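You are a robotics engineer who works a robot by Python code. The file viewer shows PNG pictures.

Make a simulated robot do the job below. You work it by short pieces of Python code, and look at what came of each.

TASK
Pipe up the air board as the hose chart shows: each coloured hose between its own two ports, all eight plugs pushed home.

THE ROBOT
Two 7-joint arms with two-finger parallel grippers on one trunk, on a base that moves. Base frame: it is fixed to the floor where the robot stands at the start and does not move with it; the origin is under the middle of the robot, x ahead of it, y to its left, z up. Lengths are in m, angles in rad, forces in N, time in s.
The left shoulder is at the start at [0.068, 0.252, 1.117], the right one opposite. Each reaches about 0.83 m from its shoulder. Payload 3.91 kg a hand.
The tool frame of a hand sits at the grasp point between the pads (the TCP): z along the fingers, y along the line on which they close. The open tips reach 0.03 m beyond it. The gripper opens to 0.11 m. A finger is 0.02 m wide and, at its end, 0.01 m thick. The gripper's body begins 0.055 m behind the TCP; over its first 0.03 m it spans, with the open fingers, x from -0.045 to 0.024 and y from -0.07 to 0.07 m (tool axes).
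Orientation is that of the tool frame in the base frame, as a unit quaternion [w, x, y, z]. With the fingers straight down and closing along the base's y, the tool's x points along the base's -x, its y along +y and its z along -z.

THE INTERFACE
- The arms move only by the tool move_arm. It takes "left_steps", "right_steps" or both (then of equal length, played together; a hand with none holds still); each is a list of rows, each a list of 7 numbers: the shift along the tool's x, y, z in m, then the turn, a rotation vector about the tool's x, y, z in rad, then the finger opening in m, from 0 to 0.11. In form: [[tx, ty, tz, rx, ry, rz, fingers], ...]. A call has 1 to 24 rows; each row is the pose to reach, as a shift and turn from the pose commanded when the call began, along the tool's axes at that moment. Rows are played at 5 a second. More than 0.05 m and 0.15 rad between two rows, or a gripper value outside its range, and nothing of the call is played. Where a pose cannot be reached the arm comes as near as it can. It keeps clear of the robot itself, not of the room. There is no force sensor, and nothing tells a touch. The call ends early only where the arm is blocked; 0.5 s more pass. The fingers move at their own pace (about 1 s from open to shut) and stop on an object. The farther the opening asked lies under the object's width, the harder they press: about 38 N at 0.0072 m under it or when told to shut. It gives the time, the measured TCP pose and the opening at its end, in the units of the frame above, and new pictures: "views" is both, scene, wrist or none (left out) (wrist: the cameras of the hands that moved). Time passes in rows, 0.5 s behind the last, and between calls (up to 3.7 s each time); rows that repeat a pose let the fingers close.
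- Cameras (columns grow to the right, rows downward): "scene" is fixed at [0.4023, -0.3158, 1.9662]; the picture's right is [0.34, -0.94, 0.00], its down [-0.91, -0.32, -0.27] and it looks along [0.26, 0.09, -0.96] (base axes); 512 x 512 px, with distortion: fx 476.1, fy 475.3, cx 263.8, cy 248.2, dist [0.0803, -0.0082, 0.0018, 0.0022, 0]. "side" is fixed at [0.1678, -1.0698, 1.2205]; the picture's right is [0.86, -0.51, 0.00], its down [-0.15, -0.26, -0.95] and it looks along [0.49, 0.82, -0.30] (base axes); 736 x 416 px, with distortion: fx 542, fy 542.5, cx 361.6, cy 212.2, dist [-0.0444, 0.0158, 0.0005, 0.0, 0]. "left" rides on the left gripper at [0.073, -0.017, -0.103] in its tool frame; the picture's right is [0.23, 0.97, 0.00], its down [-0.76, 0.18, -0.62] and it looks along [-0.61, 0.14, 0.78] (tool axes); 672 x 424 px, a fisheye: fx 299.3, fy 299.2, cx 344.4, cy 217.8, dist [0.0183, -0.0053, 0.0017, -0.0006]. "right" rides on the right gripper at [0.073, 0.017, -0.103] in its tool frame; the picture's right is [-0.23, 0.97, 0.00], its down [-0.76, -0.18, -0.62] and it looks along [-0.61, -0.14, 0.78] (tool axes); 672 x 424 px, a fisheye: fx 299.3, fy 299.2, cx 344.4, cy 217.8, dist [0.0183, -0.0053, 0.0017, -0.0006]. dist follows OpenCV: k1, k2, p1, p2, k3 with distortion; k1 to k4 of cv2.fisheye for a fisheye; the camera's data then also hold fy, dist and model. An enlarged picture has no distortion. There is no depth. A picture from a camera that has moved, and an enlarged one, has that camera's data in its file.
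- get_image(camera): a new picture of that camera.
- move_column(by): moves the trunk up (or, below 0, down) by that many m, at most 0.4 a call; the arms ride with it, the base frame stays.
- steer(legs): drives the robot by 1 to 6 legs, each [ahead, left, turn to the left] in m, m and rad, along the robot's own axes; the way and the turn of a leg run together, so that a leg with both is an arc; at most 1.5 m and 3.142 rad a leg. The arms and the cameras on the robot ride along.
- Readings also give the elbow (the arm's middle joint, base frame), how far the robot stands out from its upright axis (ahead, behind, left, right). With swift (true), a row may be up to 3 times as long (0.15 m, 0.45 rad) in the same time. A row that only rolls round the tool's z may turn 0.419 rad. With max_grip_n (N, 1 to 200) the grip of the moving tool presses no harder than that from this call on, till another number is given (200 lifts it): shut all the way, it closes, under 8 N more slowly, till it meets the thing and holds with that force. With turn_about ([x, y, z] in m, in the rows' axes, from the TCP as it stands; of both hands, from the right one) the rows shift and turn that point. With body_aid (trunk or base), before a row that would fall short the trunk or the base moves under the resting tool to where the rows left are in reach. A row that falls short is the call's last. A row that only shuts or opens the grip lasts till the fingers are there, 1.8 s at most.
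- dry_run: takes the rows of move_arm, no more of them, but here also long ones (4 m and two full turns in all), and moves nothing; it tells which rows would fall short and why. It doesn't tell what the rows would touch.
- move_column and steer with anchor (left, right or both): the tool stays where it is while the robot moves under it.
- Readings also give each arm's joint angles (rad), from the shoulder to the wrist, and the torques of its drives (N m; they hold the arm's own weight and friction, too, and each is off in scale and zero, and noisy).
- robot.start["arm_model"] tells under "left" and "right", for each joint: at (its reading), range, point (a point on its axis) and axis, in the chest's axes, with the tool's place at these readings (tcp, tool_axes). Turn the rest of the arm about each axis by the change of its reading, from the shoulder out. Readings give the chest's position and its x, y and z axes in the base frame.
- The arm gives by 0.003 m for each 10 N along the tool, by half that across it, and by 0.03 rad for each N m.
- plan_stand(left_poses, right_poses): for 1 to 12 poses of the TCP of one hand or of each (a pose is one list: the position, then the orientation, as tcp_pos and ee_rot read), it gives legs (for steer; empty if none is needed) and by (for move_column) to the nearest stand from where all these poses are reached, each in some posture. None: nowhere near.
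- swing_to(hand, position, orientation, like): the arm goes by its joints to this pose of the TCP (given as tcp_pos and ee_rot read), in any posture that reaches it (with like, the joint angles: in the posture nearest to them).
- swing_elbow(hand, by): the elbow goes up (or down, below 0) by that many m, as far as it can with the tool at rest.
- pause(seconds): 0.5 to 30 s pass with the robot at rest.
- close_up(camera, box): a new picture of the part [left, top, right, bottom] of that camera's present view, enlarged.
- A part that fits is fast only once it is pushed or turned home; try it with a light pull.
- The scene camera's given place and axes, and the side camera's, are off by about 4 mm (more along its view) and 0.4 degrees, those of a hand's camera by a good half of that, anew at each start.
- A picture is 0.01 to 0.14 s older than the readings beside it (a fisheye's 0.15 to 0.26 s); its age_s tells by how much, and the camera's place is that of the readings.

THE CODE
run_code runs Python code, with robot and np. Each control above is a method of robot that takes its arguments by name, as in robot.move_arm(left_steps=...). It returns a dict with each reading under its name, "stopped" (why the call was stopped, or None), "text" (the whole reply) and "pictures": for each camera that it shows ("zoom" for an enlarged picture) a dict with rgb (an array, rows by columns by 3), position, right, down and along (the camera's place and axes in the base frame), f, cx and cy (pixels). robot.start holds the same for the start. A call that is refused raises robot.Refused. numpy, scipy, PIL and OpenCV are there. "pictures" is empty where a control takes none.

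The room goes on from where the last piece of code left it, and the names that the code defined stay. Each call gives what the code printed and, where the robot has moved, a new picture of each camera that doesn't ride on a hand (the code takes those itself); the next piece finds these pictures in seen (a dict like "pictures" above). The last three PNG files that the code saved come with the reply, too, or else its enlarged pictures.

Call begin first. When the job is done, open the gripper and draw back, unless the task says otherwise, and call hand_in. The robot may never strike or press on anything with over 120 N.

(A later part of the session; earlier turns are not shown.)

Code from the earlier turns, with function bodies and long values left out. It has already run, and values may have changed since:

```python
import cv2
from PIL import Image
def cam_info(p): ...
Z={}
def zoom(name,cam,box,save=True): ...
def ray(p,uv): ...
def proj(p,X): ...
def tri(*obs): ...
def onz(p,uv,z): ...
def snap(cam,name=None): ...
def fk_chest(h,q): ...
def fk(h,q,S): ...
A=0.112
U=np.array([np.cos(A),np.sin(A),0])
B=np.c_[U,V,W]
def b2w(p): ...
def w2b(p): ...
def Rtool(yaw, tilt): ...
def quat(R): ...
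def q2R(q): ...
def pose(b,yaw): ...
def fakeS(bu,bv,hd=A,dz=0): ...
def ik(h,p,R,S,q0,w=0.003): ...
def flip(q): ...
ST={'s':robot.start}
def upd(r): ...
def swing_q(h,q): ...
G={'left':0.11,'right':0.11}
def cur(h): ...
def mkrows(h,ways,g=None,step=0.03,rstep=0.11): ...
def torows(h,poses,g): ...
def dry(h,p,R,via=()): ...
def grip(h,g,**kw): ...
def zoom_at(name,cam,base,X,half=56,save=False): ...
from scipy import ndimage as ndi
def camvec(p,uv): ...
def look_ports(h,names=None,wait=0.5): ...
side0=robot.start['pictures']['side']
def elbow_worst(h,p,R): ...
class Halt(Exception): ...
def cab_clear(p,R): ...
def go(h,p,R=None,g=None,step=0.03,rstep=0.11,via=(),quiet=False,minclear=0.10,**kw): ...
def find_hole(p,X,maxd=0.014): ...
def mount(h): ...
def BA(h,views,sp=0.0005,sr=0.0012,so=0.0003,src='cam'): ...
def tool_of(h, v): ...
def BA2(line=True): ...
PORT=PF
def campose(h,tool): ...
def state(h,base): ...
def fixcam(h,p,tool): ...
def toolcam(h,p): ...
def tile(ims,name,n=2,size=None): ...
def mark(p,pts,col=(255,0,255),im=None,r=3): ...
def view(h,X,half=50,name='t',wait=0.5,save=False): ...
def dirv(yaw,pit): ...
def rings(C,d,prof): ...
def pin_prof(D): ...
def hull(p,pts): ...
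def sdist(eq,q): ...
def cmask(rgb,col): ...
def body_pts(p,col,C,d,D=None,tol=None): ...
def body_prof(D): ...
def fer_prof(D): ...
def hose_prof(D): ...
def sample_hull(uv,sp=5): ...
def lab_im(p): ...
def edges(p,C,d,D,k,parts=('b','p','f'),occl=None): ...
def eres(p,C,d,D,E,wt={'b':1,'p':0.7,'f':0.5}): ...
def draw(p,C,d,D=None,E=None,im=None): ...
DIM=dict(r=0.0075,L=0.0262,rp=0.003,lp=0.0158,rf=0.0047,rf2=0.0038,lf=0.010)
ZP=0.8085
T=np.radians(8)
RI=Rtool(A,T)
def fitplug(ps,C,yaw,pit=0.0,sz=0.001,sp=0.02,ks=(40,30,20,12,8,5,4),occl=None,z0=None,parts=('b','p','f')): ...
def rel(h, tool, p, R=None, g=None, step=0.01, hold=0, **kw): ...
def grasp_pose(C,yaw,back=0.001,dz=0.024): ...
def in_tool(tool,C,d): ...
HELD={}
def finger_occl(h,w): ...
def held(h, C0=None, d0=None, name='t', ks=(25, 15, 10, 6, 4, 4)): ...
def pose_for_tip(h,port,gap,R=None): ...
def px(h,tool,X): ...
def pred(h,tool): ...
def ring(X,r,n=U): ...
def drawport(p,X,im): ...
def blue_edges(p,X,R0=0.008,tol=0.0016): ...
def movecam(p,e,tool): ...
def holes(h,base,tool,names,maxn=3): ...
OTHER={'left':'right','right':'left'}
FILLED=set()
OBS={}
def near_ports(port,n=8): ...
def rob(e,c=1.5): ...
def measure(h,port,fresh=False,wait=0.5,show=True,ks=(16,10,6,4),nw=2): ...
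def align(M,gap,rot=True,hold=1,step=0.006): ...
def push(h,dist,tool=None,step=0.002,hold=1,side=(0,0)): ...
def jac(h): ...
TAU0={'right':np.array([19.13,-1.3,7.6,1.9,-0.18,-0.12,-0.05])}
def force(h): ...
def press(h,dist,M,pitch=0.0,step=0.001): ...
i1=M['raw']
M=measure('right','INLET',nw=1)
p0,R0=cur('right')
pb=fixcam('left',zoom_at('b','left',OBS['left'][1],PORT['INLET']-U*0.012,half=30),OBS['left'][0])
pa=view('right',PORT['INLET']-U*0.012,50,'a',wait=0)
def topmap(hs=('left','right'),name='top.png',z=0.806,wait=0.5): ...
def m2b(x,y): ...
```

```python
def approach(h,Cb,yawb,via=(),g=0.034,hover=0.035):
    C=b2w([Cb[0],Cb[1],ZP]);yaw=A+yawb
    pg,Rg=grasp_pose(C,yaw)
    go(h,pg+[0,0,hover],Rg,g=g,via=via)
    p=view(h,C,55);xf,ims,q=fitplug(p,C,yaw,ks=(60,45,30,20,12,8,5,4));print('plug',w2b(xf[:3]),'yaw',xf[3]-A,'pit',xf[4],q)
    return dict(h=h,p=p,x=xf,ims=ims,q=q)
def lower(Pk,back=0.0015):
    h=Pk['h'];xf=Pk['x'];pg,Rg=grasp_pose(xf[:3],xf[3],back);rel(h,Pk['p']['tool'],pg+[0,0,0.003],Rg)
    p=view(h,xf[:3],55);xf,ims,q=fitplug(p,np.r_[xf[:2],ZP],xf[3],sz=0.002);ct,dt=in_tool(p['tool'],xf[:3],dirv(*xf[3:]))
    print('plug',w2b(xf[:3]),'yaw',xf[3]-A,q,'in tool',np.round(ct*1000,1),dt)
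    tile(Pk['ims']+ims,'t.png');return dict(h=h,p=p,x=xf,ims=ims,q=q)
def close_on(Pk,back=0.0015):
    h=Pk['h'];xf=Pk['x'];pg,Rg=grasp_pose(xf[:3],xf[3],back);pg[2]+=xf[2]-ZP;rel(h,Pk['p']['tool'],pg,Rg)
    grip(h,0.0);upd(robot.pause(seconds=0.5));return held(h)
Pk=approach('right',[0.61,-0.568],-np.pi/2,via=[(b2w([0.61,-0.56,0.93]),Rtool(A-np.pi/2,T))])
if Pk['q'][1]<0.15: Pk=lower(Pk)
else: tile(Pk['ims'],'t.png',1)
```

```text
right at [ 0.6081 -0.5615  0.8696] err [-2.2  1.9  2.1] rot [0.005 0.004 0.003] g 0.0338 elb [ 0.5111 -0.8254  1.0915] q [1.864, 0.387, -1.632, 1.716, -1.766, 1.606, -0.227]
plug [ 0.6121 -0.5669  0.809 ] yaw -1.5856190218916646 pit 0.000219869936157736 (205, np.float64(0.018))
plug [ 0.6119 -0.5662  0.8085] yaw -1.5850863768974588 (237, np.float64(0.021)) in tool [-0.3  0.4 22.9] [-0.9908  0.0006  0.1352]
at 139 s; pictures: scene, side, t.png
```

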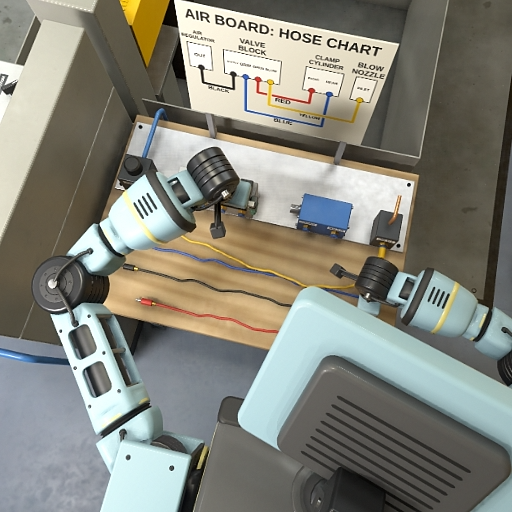

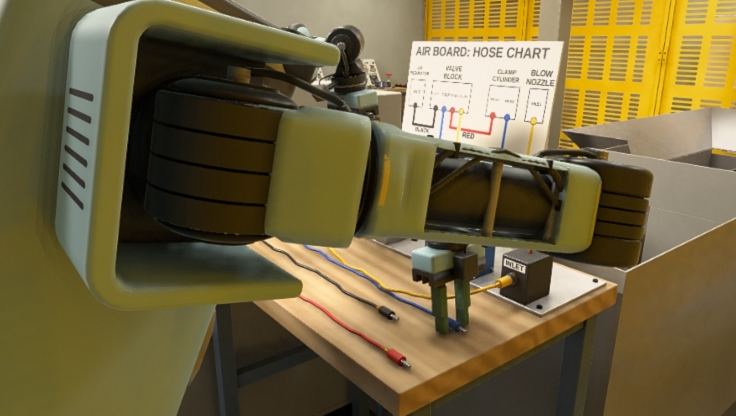

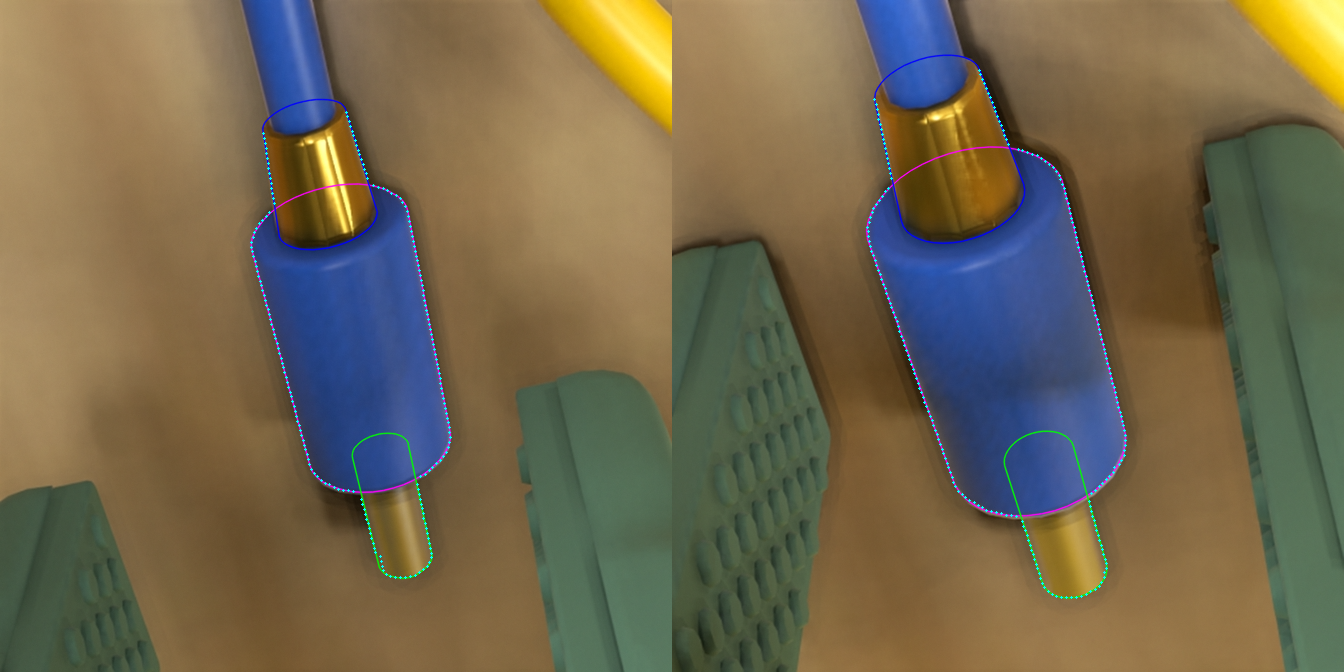

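```python
i1=close_on(Pk)
Rr0=cur('right')[1]
go('right',b2w([0.585,-0.56,0.86]),Rr0,step=0.012)
go('right',b2w([0.60,-0.51,0.905]),Rtool(A-0.8,T),step=0.015,rstep=0.08)
pS,RS=pose_for_tip('right','REAR',0.014)
go('right',pS,RS,via=[(b2w([0.655,-0.46,0.895]),RI)],step=0.015,rstep=0.08)
def observer_left(port):
    v=w2b(PORT[port])[1]+0.25
    z=0.925 if v<-0.29 else 0.955
    go('left',b2w([0.72,v,z]),Rtool(A-0.5,np.radians(33)),g=0.0)
observer_left('REAR')
def settle(h): 
    r=upd(robot.move_arm(**{h+'_steps':[[0,0,0,0,0,0,float(G[h])]]*2}));return r
settle('right')
M=measure('right','REAR',fresh=True);Image.fromarray(OBS['left'][1]['rgb']).save('u.png')
```

```text
grip 0.0134
held C [-1.76  0.5  25.77] tip(level) [ 34.22   0.32 -25.37] yaw,pit [-0.0063 -0.0032] (151, np.float64(0.056)) w 0.0134
right at [ 0.5853 -0.5596  0.8613] err [0.3 0.4 1.3] rot [0. 0. 0.] g 0.0134 elb [ 0.5083 -0.8326  1.0837] q [1.843, 0.394, -1.642, 1.789, -1.787, 1.614, -0.141]
right at [ 0.6016 -0.5113  0.9046] err [ 1.8 -1.2 -0.4] rot [ 0.003  0.005 -0.003] g 0.0134 elb [ 0.5231 -0.7952  1.1207] q [1.944, 0.284, -1.644, 1.74, -1.763, 1.58, -0.867]
right at [ 0.6837 -0.4504  0.8757] err [-2.2  1.6 -0.8] rot [-0.002 -0.007  0.004] g 0.0134 elb [ 0.5262 -0.7262  1.1092] q [1.909, 0.084, -1.677, 1.295, -1.785, 1.384, -1.897]
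left at [ 0.7175 -0.2022  0.957 ] err [-2.5 -0.5  2. ] rot [ 0.001 -0.005  0.   ] g 0.0003 elb [0.3883 0.0423 1.1064] q [1.775, 1.016, -1.349, 1.822, -1.873, 1.063, -2.812]
REAR tip-port mm [-15.71   0.95  -1.04] dir v,z [-0.0007 -0.012 ] | pose corr [ 0.5 -1.5 -0.7] [ 0.5 -0.4 -0.6] held corr [ -0.2   0.1   0.7   1.4 -15.1] ['FRONT'] ['REAR', 'FRONT', 'BLOW'] 37 36 {'b': 15, 'p': 53, 'f': 19}
at 150 s; pictures: scene, side, m.png, u.png
```

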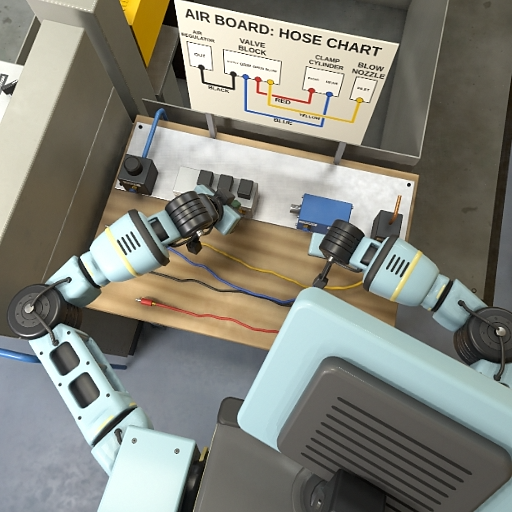

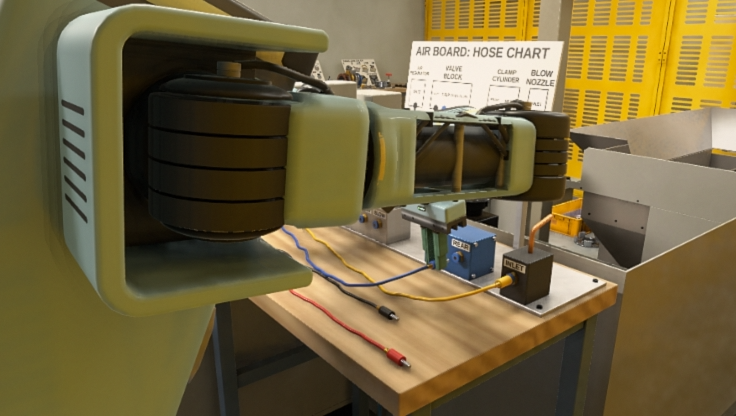

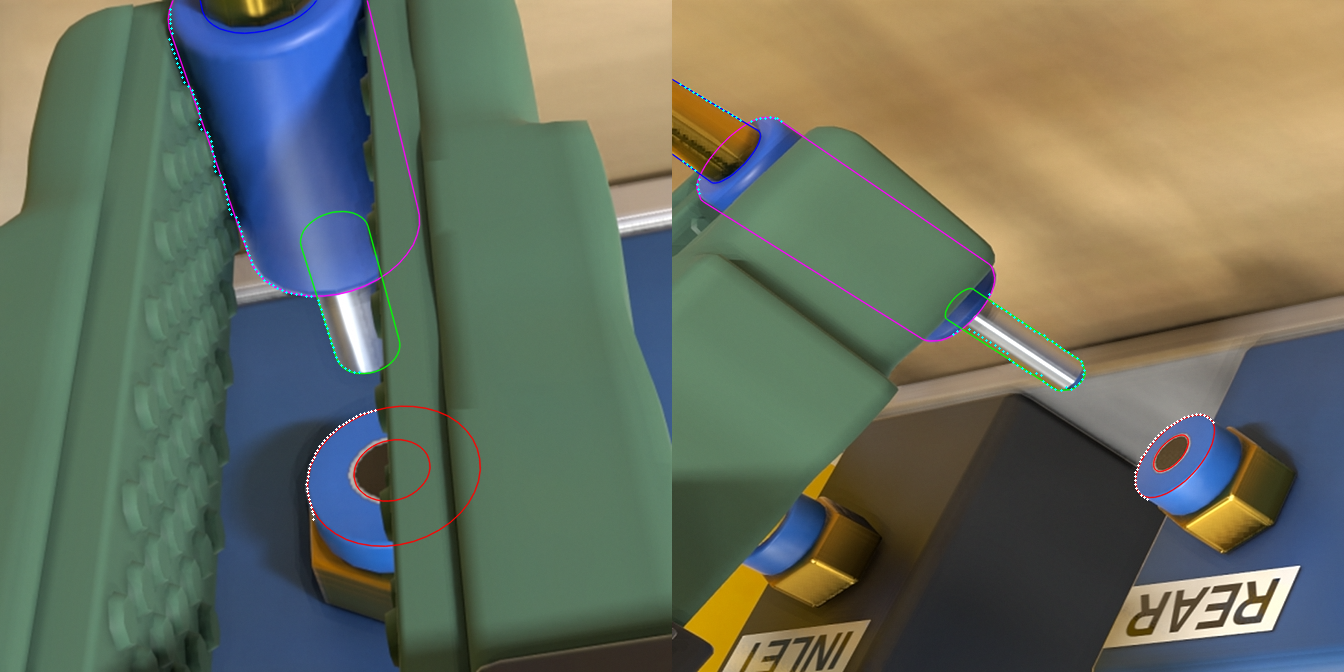

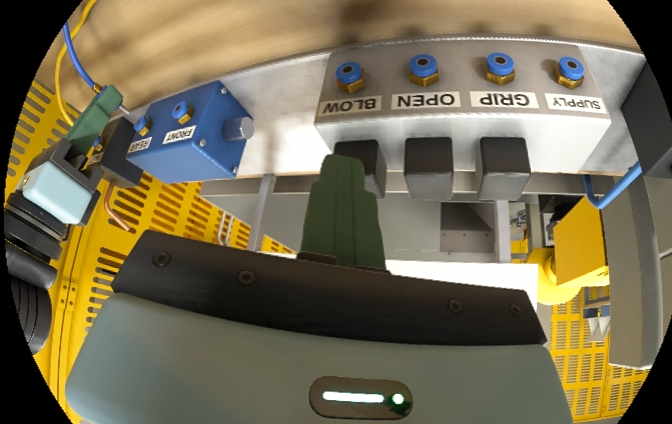

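```python
def fine(M,gap=0.0015,tol=0.00055,n=5):
    h,port=M['h'],M['port'];taus=[]
    align(M,gap+0.001);M=measure(h,port,nw=1);taus.append(ST['s'][h+'_joint torques'])
    est=M['off'].copy()  # running estimate of where the commanded pose puts the tip
    for i in range(n):
        if np.hypot(*M['off'][1:])<tol and np.hypot(*est[1:])<tol*1.3 and M['off'][0]>-0.004: break
        dl=np.r_[-gap-est[0],-est[1:]*0.85]
        HELD[h]=dict(C=M['Ct'],d=M['dt'],tip=M['Ct']+M['dt']*(DIM['L']/2+DIM['lp']))
        rel(h,M['tool'],M['tool'][0]+b2w(dl),step=0.003,hold=1);M=measure(h,port,nw=1);taus.append(ST['s'][h+'_joint torques'])
        est=0.45*(est+dl)+0.55*M['off']
    TAU0[h]=np.mean(taus,0);M['est']=est;return M
def enter(M,depth=0.005):
    h=M['h'];e=M['est']
    push(h,depth-M['off'][0],M['tool'],step=0.0013,side=(-0.7*e[1],-0.7*e[2]));print('F',force(h))
    M=measure(h,M['port'],nw=1);tile(M['ims']+M['raw'],'m.png');return M
M=fine(M)
if np.hypot(*M['off'][1:])<0.0007: M=enter(M)
```

```text
REAR tip-port mm [-1.46  0.04  0.85] dir v,z [-0.0023 -0.0019] | pose corr [-0.1 -0.8 -1.1] [ 0.4 -0.4 -0.6] held corr [-0.1 -0.  -0.  -1.6  3.1] ['FRONT'] ['FRONT', 'BLOW', 'OPEN'] 14 15 {'b': 13, 'p': 50, 'f': 36}
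REAR tip-port mm [-1.46 -0.06 -0.29] dir v,z [-0.0027 -0.0021] | pose corr [ 0.  -0.8 -0.4] [ 0.4 -0.4 -0.6] held corr [ 0.   0.  -0.  -0.8 -0.3] ['FRONT'] ['FRONT', 'BLOW', 'OPEN'] 12 15 {'b': 13, 'p': 50, 'f': 36}
F [0.3 0.4 2.5]
REAR tip-port mm [ 3.59 -0.03  0.01] dir v,z [-0.0018 -0.0047] | pose corr [-0.  -0.6 -1.6] [ 0.5 -0.4 -0.6] held corr [-0.2  0.   0.2  1.2 -0.1] ['FRONT'] ['FRONT', 'BLOW', 'OPEN'] 0 8 {'b': 14, 'p': 43, 'f': 35}
at 155 s; pictures: scene, side, m.png
```

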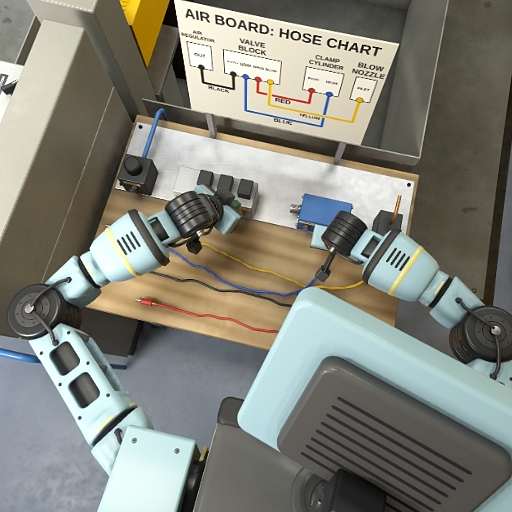

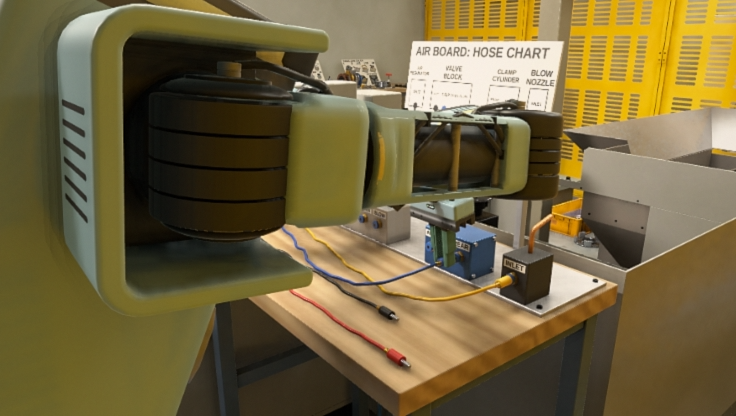

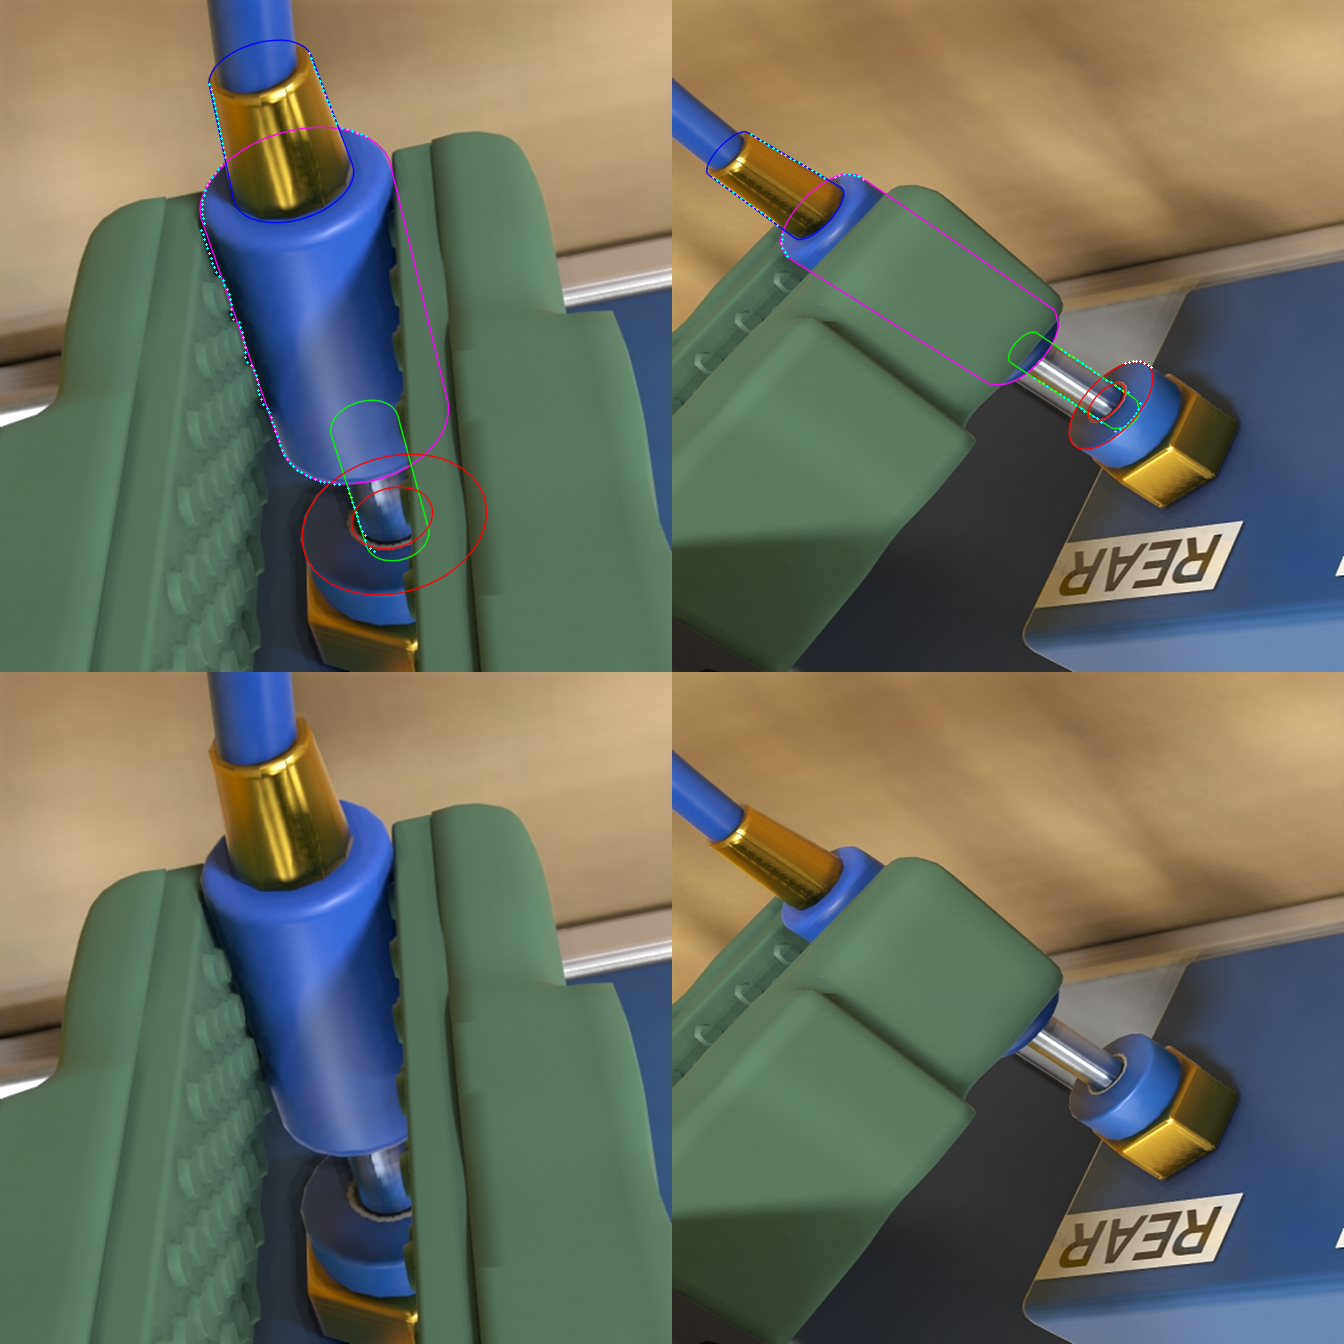

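```python
def home(M):
    h,port=M['h'],M['port']
    press(h,0.0165-M['off'][0]+0.001,M,0.006,step=0.0015);print('F',force(h))
    press(h,0.0035,M,0.008);F=force(h);print('F',F);M=measure(h,port,nw=1)
    for i in range(4):
        if F[0]>16.5 and M['off'][0]>0.0160: break
        if F[0]>27: break
        press(h,0.002,M,0.004);F=force(h);print('F',F);M=measure(h,port,nw=1)
    tile(M['ims']+M['raw'],'m.png');M['F']=F;return M
def tug(M):
    h,port=M['h'],M['port'];F=force(h)
    press(h,-F[0]*0.00038-0.001,M,-0.012,step=0.002);F=force(h);print('F',F)
    for i in range(3):
        if F[0]<-4: break
        press(h,-0.0013,M);F=force(h);print('F',F)
    M=measure(h,port,nw=1)
    press(h,-F[0]*0.00035+0.002,M);F=force(h);print('F',F)
    if F[0]>4: press(h,-0.001,M);print('F',force(h))
    return M
def release(M,g=0.032):
    h,port=M['h'],M['port'];o=OTHER[h]
    grip(h,g);p0,R0=cur(h);go(h,p0+[0,0,0.05]-U*0.006,R0,step=0.012);FILLED.add(port)
    pa=view(h,PORT[port]-U*0.012,50,'a')
    pb=fixcam(o,zoom_at('b',o,OBS[o][1],PORT[port]-U*0.012,half=30),OBS[o][0])
    tile([pa['rgb'],pb['rgb']],'m.png')
M=home(M)
if M['off'][0]>0.016:
    M=tug(M)
    if M['off'][0]>0.0158: release(M)
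```

```text
F [9.7 2.1 0.9]
F [14.4  3.9  0.1]
REAR tip-port mm [17.01  0.41 -1.41] dir v,z [-0.0072 -0.0402] | pose corr [ 1.4  0.  -0.9] [-0.5 -0.7  0.1] held corr [ -0.6   0.1   0.8  -2.9 -33.6] ['FRONT'] ['FRONT', 'BLOW', 'OPEN'] 0 0 {'b': 15, 'p': 23, 'f': 30}
F [18.9  5.8  0.2]
REAR tip-port mm [16.9   0.4  -1.46] dir v,z [-0.0083 -0.0407] | pose corr [ 0.7  0.1 -1.3] [-0.8 -0.8  0.4] held corr [ -0.7   0.1   0.9  -2.8 -35.2] ['FRONT'] ['FRONT', 'BLOW', 'OPEN'] 0 0 {'b': 15, 'p': 24, 'f': 30}
F [ 1.3 -1.1  1.5]
F [-3.4 -1.4  2.3]
F [-5.4 -1.6  2.6]
REAR tip-port mm [16.96  0.29 -1.01] dir v,z [-0.0076 -0.0151] | pose corr [ 1.   0.4 -1. ] [ 0.9 -0.3 -1.1] held corr [ -0.5   0.1   0.7  -1.8 -25.9] ['FRONT'] ['FRONT', 'BLOW', 'OPEN'] 0 0 {'b': 13, 'p': 22, 'f': 32}
F [2.6 0.7 1.6]
grip 0.0325
right at [ 0.7096 -0.4515  0.9266] err [-1.4 -0.2 -1.2] rot [0. 0. 0.] g 0.0325 elb [ 0.5275 -0.7189  1.1377] q [1.986, 0.061, -1.625, 1.204, -1.728, 1.443, -1.977]
at 167 s; pictures: scene, side, m.png
```

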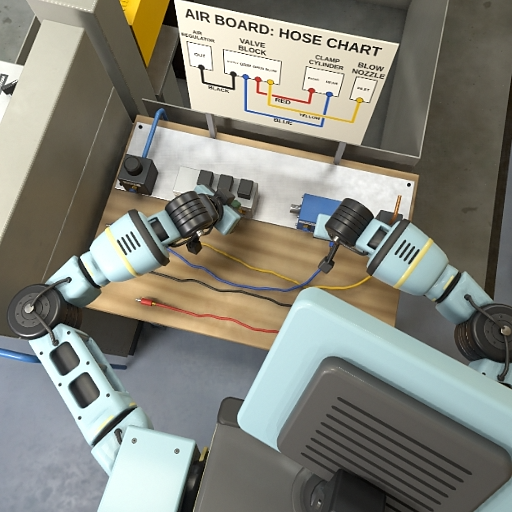

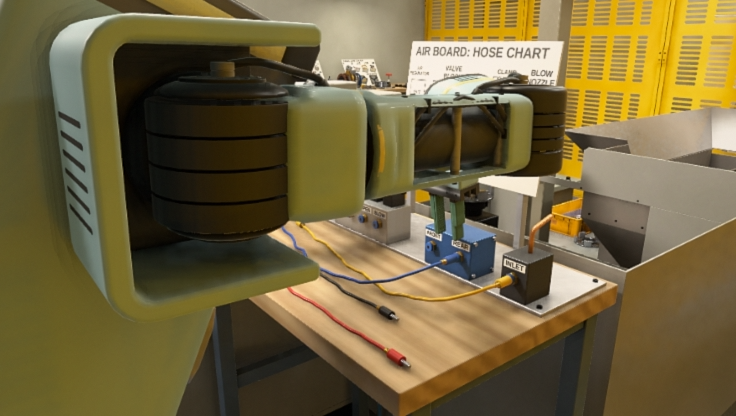

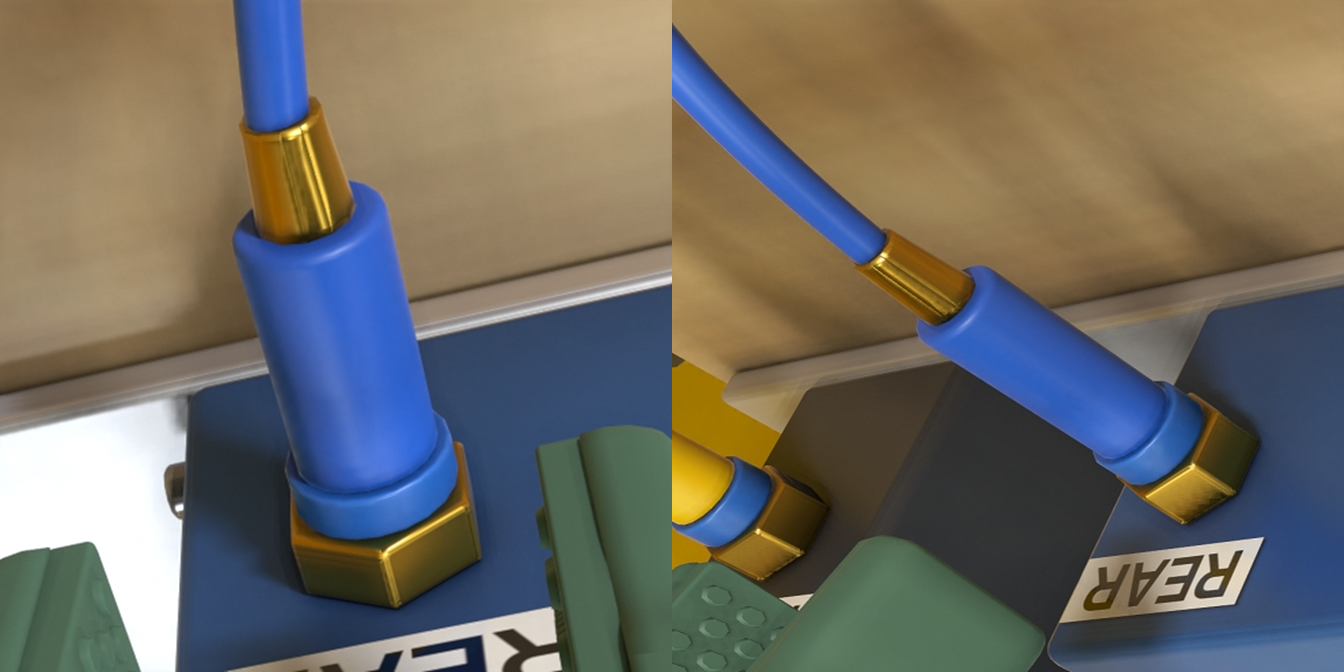

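```python
_edges=edges
INS={'on':False}
def edges(p,C,d,D,k,parts=('b','p','f'),occl=None):
    tip=w2b(C+d*0.029)
    if 0.74<tip[0]<0.76 and abs(tip[2]-0.851)<0.005: parts=tuple(x for x in parts if x!='p')
    return _edges(p,C,d,D,k,parts,occl)
def lower(Pk,back=0.0015):
    h=Pk['h'];xf=Pk['x'];pg,Rg=grasp_pose(xf[:3],xf[3],back);rel(h,Pk['p']['tool'],pg+[0,0,0.005],Rg,hold=1)
    p=view(h,xf[:3],55);xf,ims,q=fitplug(p,np.r_[xf[:2],ZP],xf[3],sz=0.002);ct,dt=in_tool(p['tool'],xf[:3],dirv(*xf[3:]))
    print('plug',w2b(xf[:3]),'yaw',xf[3]-A,q,'in tool',np.round(ct*1000,1),dt)
    tile(Pk['ims']+ims,'t.png');return dict(h=h,p=p,x=xf,ims=ims,q=q)
print(w2b(onz(side0,(397,358),0.7975)),w2b(onz(side0,(452,324),0.7975)))
go('right',b2w([0.66,-0.48,0.95]),RI)
Pk=approach('right',[0.476,-0.575],-np.pi/2,via=[(b2w([0.50,-0.56,0.93]),Rtool(A-np.pi/2,T))])
if Pk['q'][1]<0.15: Pk=lower(Pk)
else: tile(Pk['ims'],'t.png',1)
Image.fromarray(Pk['p']['base']['rgb']).save('u.png')
```

```text
[ 0.4867 -0.5842  0.7975] [ 0.6183 -0.5636  0.7975]
right at [ 0.6643 -0.4817  0.9502] err [ 4.5 -1.2  0.2] rot [ 0.006 -0.002  0.001] g 0.0325 elb [ 0.5249 -0.7727  1.1486] q [2.023, 0.216, -1.604, 1.517, -1.703, 1.496, -1.831]
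right at [ 0.4732 -0.5699  0.8665] err [-2.9  0.5 -1. ] rot [ 0.001 -0.001  0.   ] g 0.0345 elb [ 0.5016 -0.8489  1.0859] q [1.84, 0.457, -1.71, 2.192, -1.805, 1.625, 0.188]
plug [ 0.4781 -0.5784  0.8085] yaw -1.598539990376924 pit 0.0013658692145191575 (43, np.float64(0.183))
at 173 s; pictures: scene, side, t.png, u.png
```

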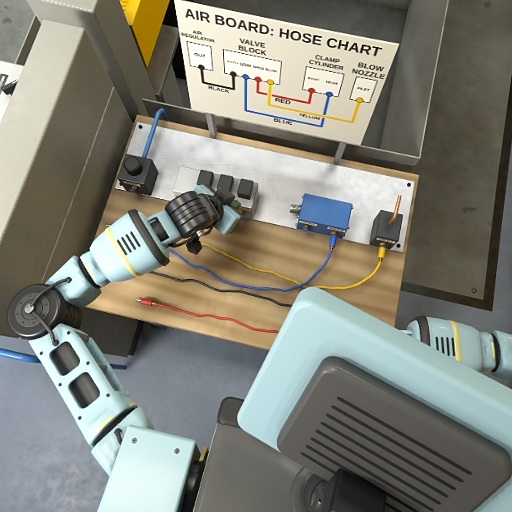

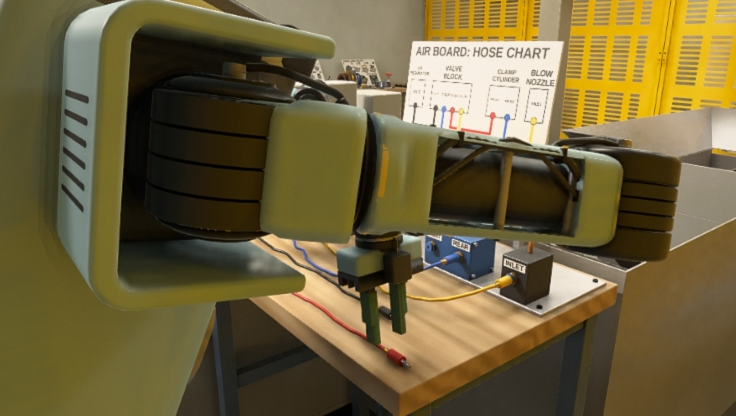

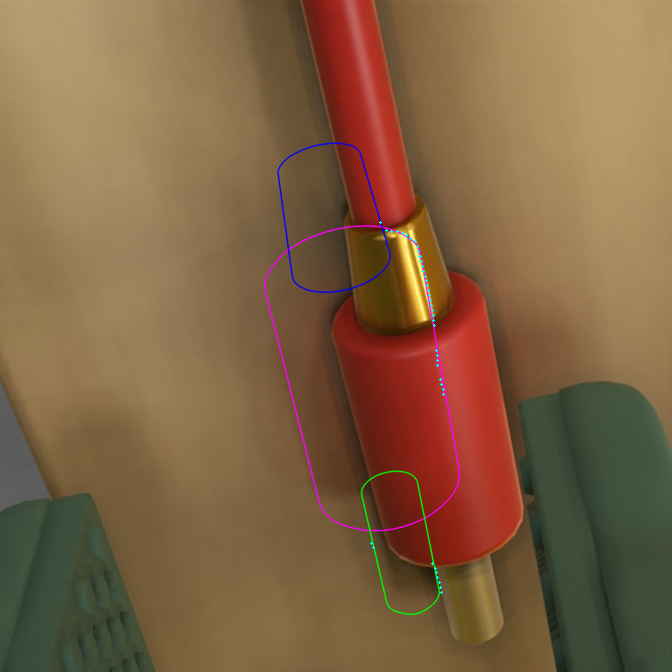

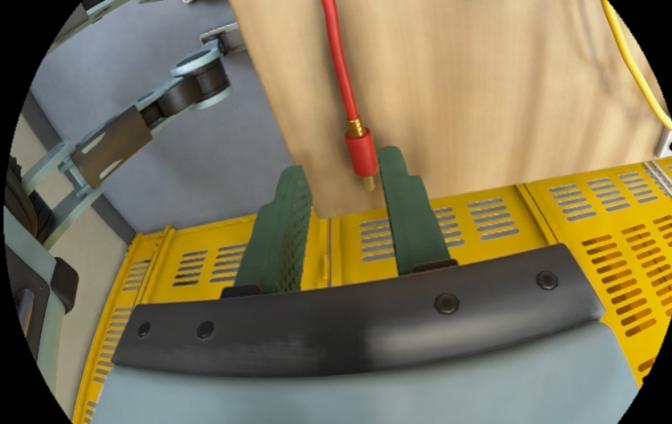

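```python
def seed(p,col,C):
    m=cmask(p['rgb'],col);dist=(C-p['position'])@p['along'];k=int(0.0055*p['f']/dist)
    m=ndi.binary_fill_holes(cv2.morphologyEx(m.astype(np.uint8),cv2.MORPH_CLOSE,np.ones((9,9),np.uint8)))
    mo=cv2.morphologyEx(m.astype(np.uint8),cv2.MORPH_OPEN,cv2.getStructuringElement(cv2.MORPH_ELLIPSE,(2*k+1,2*k+1)))
    lab,n=ndi.label(mo)
    if n==0: return C
    cs=np.array(ndi.center_of_mass(mo,lab,range(1,n+1)))[:,::-1];c=cs[np.argmin(np.linalg.norm(cs-proj(p,C)[0],axis=1))]
    return onz(p,c,ZP+0.002)*[1,1,0]+[0,0,ZP]
def refit(Pk,col=None,uv=None,yawb=None):
    p=Pk['p'];C=np.r_[Pk['x'][:2],ZP];C=seed(p,col,C) if uv is None else onz(p,uv,ZP)
    yaw=Pk['x'][3] if yawb is None else A+yawb
    xf,ims,q=fitplug(p,C,yaw,ks=(45,30,20,12,8,5,4));print('plug',w2b(xf[:3]),'yaw',xf[3]-A,'pit',xf[4],q)
    return dict(h=Pk['h'],p=p,x=xf,ims=ims,q=q)
def approach(h,Cb,yawb,col,via=(),g=0.034,hover=0.035):
    C=b2w([Cb[0],Cb[1],ZP]);yaw=A+yawb
    pg,Rg=grasp_pose(C,yaw)
    go(h,pg+[0,0,hover],Rg,g=g,via=via)
    p=view(h,C,60);return refit(dict(h=h,p=p,x=np.r_[C,yaw,0]),col)
def good(Pk): return Pk['q'][1]<0.12 and Pk['q'][0]>110
Pk=refit(Pk,'R',yawb=-np.pi/2)
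print('table front edge',w2b(onz(Pk['p']['base'],(260,80),0.801)))
if good(Pk): Pk=lower(Pk)
else: tile(Pk['ims'],'t.png',1)
```

```text
plug [ 0.4835 -0.5841  0.8093] yaw -1.5692717592494998 pit -0.0013798990168235699 (194, np.float64(0.024))
table front edge [ 0.4407 -0.5297  0.801 ]
plug [ 0.4826 -0.5844  0.8094] yaw -1.5687101365639662 (229, np.float64(0.027)) in tool [-0.6 -1.  29.7] [-0.9898  0.0017  0.1423]
at 175 s; pictures: scene, side, t.png
```

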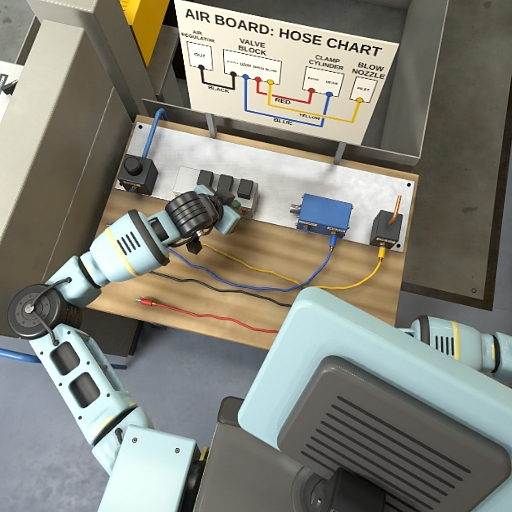

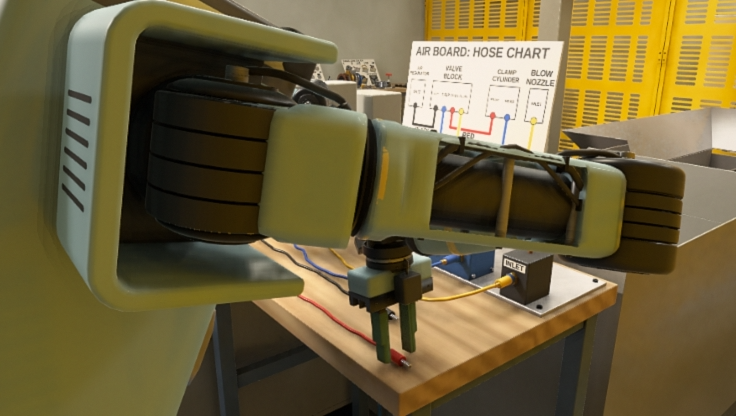

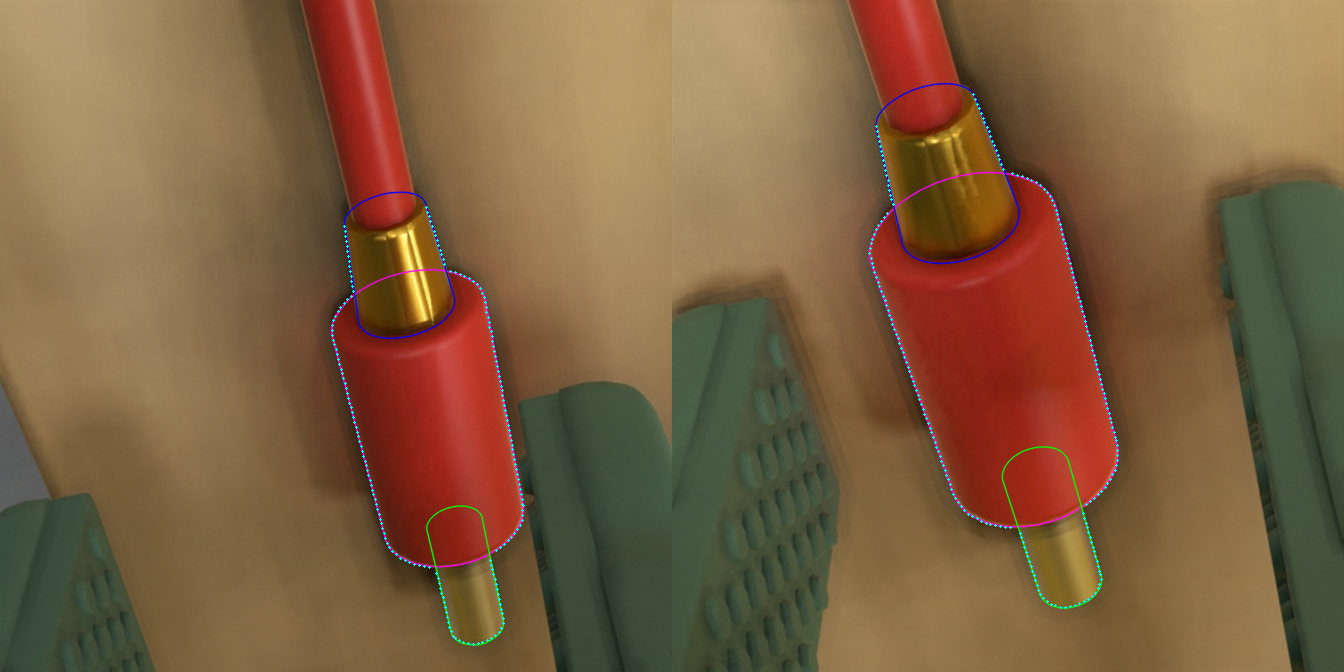

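```python
def close_on(Pk,back=0.0015):
    h=Pk['h'];xf=Pk['x'];pg,Rg=grasp_pose(xf[:3],xf[3],back);pg[2]+=xf[2]-ZP-0.0005;rel(h,Pk['p']['tool'],pg,Rg,hold=1)
    grip(h,0.0);upd(robot.pause(seconds=0.5));return held(h)
go('left',b2w([0.72,-0.165,0.955]),Rtool(A-0.42,np.radians(33)),g=0.0)
i1=close_on(Pk)
Rr0=cur('right')[1]
go('right',b2w([0.50,-0.578,0.91]),Rr0,step=0.015)
go('right',b2w([0.62,-0.53,0.93]),Rtool(A-0.9,T),step=0.015,rstep=0.08)
pS,RS=pose_for_tip('right','FRONT',0.014)
go('right',pS,RS,via=[(b2w([0.665,-0.41,0.915]),RI)],step=0.015,rstep=0.08)
settle('right')
M=measure('right','FRONT',fresh=True);Image.fromarray(OBS['left'][1]['rgb']).save('u.png')
```

```text
left at [ 0.721  -0.1666  0.9564] err [ 1.2 -1.5  1.4] rot [ 0.002 -0.003 -0.005] g 0.0003 elb [0.3755 0.0522 1.1075] q [1.77, 1.07, -1.333, 1.801, -1.866, 1.061, -2.812]
grip 0.0133
held C [-2.65  0.58 24.66] tip(level) [ 34.92   0.62 -22.79] yaw,pit [0.0016 0.0436] (151, np.float64(0.07)) w 0.0133
right at [ 0.5    -0.5789  0.9073] err [ 0.1 -0.9 -2.7] rot [0. 0. 0.] g 0.0133 elb [ 0.5011 -0.8598  1.1147] q [1.934, 0.489, -1.646, 2.15, -1.688, 1.663, 0.101]
right at [ 0.6212 -0.5286  0.9286] err [ 1.   1.5 -1.4] rot [ 0.003  0.004 -0.   ] g 0.0133 elb [ 0.519  -0.804   1.1362] q [1.997, 0.321, -1.63, 1.705, -1.702, 1.597, -0.852]
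right at [ 0.6837 -0.3824  0.8768] err [-1.3 -0.1  2.9] rot [0.002 0.001 0.004] g 0.0133 elb [ 0.518  -0.6572  1.1066] q [1.902, -0.133, -1.676, 1.049, -1.758, 1.384, -1.932]
FRONT tip-port mm [-16.29  -0.19   0.66] dir v,z [ 0.0003 -0.0063] | pose corr [-0.1  0.3 -0.9] [-0.5 -0.  -0.6] held corr [ -0.5   0.1   0.6  -6.8 -47.9] ['BLOW'] ['FRONT', 'BLOW', 'OPEN'] 34 41 {'b': 9, 'p': 59, 'f': 9}
at 186 s; pictures: scene, side, m.png, u.png
```

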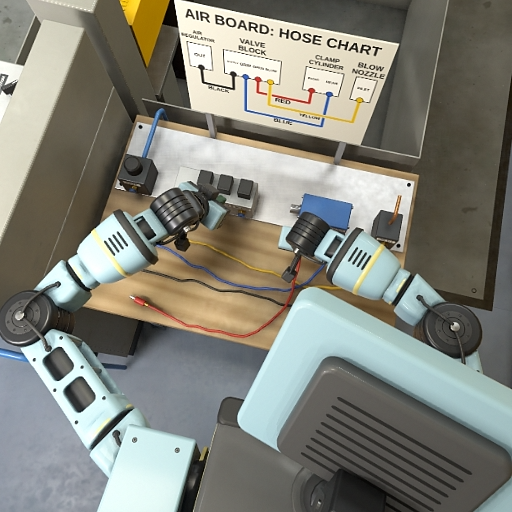

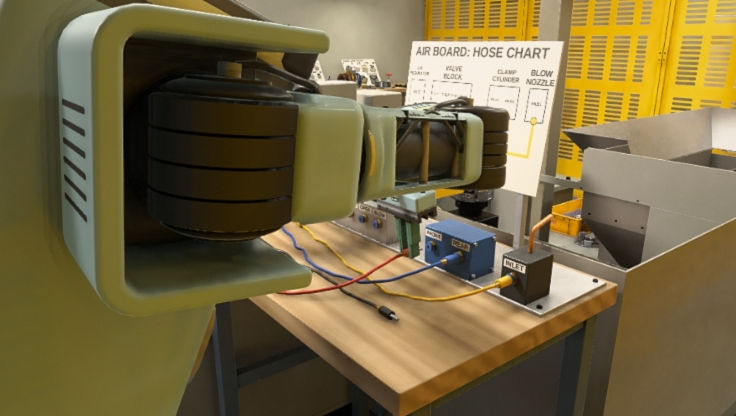

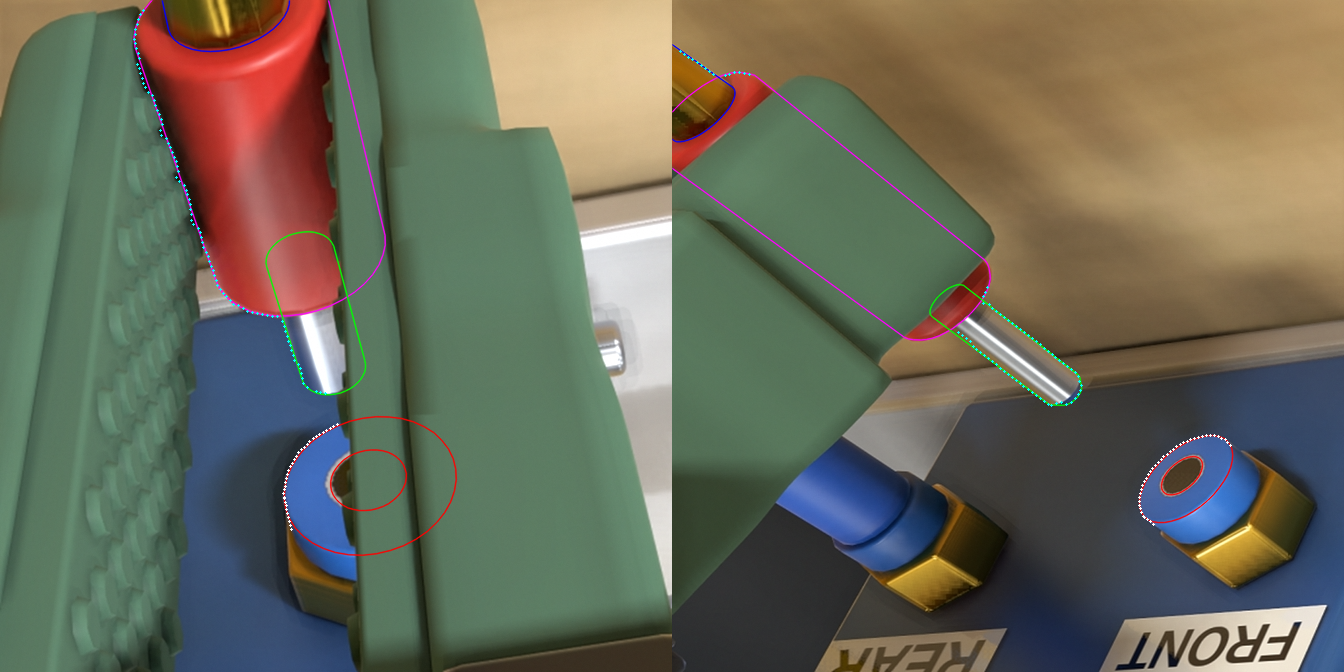

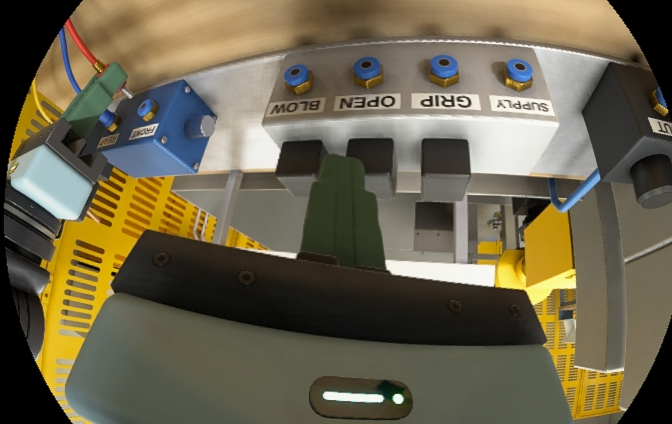

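```python
M=fine(M)
if np.hypot(*M['off'][1:])<0.0007: M=enter(M)
```

```text
FRONT tip-port mm [-2.41 -0.14 -0.18] dir v,z [-0.0003  0.0005] | pose corr [-0.3 -0.3 -1.3] [-0.5 -0.  -0.6] held corr [-0.2  0.1  0.2 -1.3 -2.2] ['BLOW'] ['BLOW', 'OPEN', 'GRIP'] 10 18 {'b': 6, 'p': 53, 'f': 26}
F [ 6.3  3.7 -0.8]
FRONT tip-port mm [ 4.12  0.03 -0.02] dir v,z [-0.0044 -0.0039] | pose corr [-1.  -0.2 -1.6] [-0.4 -0.2 -0.5] held corr [-0.2  0.1  0.3 -0.8 -2.2] ['BLOW'] ['BLOW', 'OPEN', 'GRIP'] 2 11 {'b': 7, 'p': 45, 'f': 30}
at 190 s; pictures: scene, side, m.png
```

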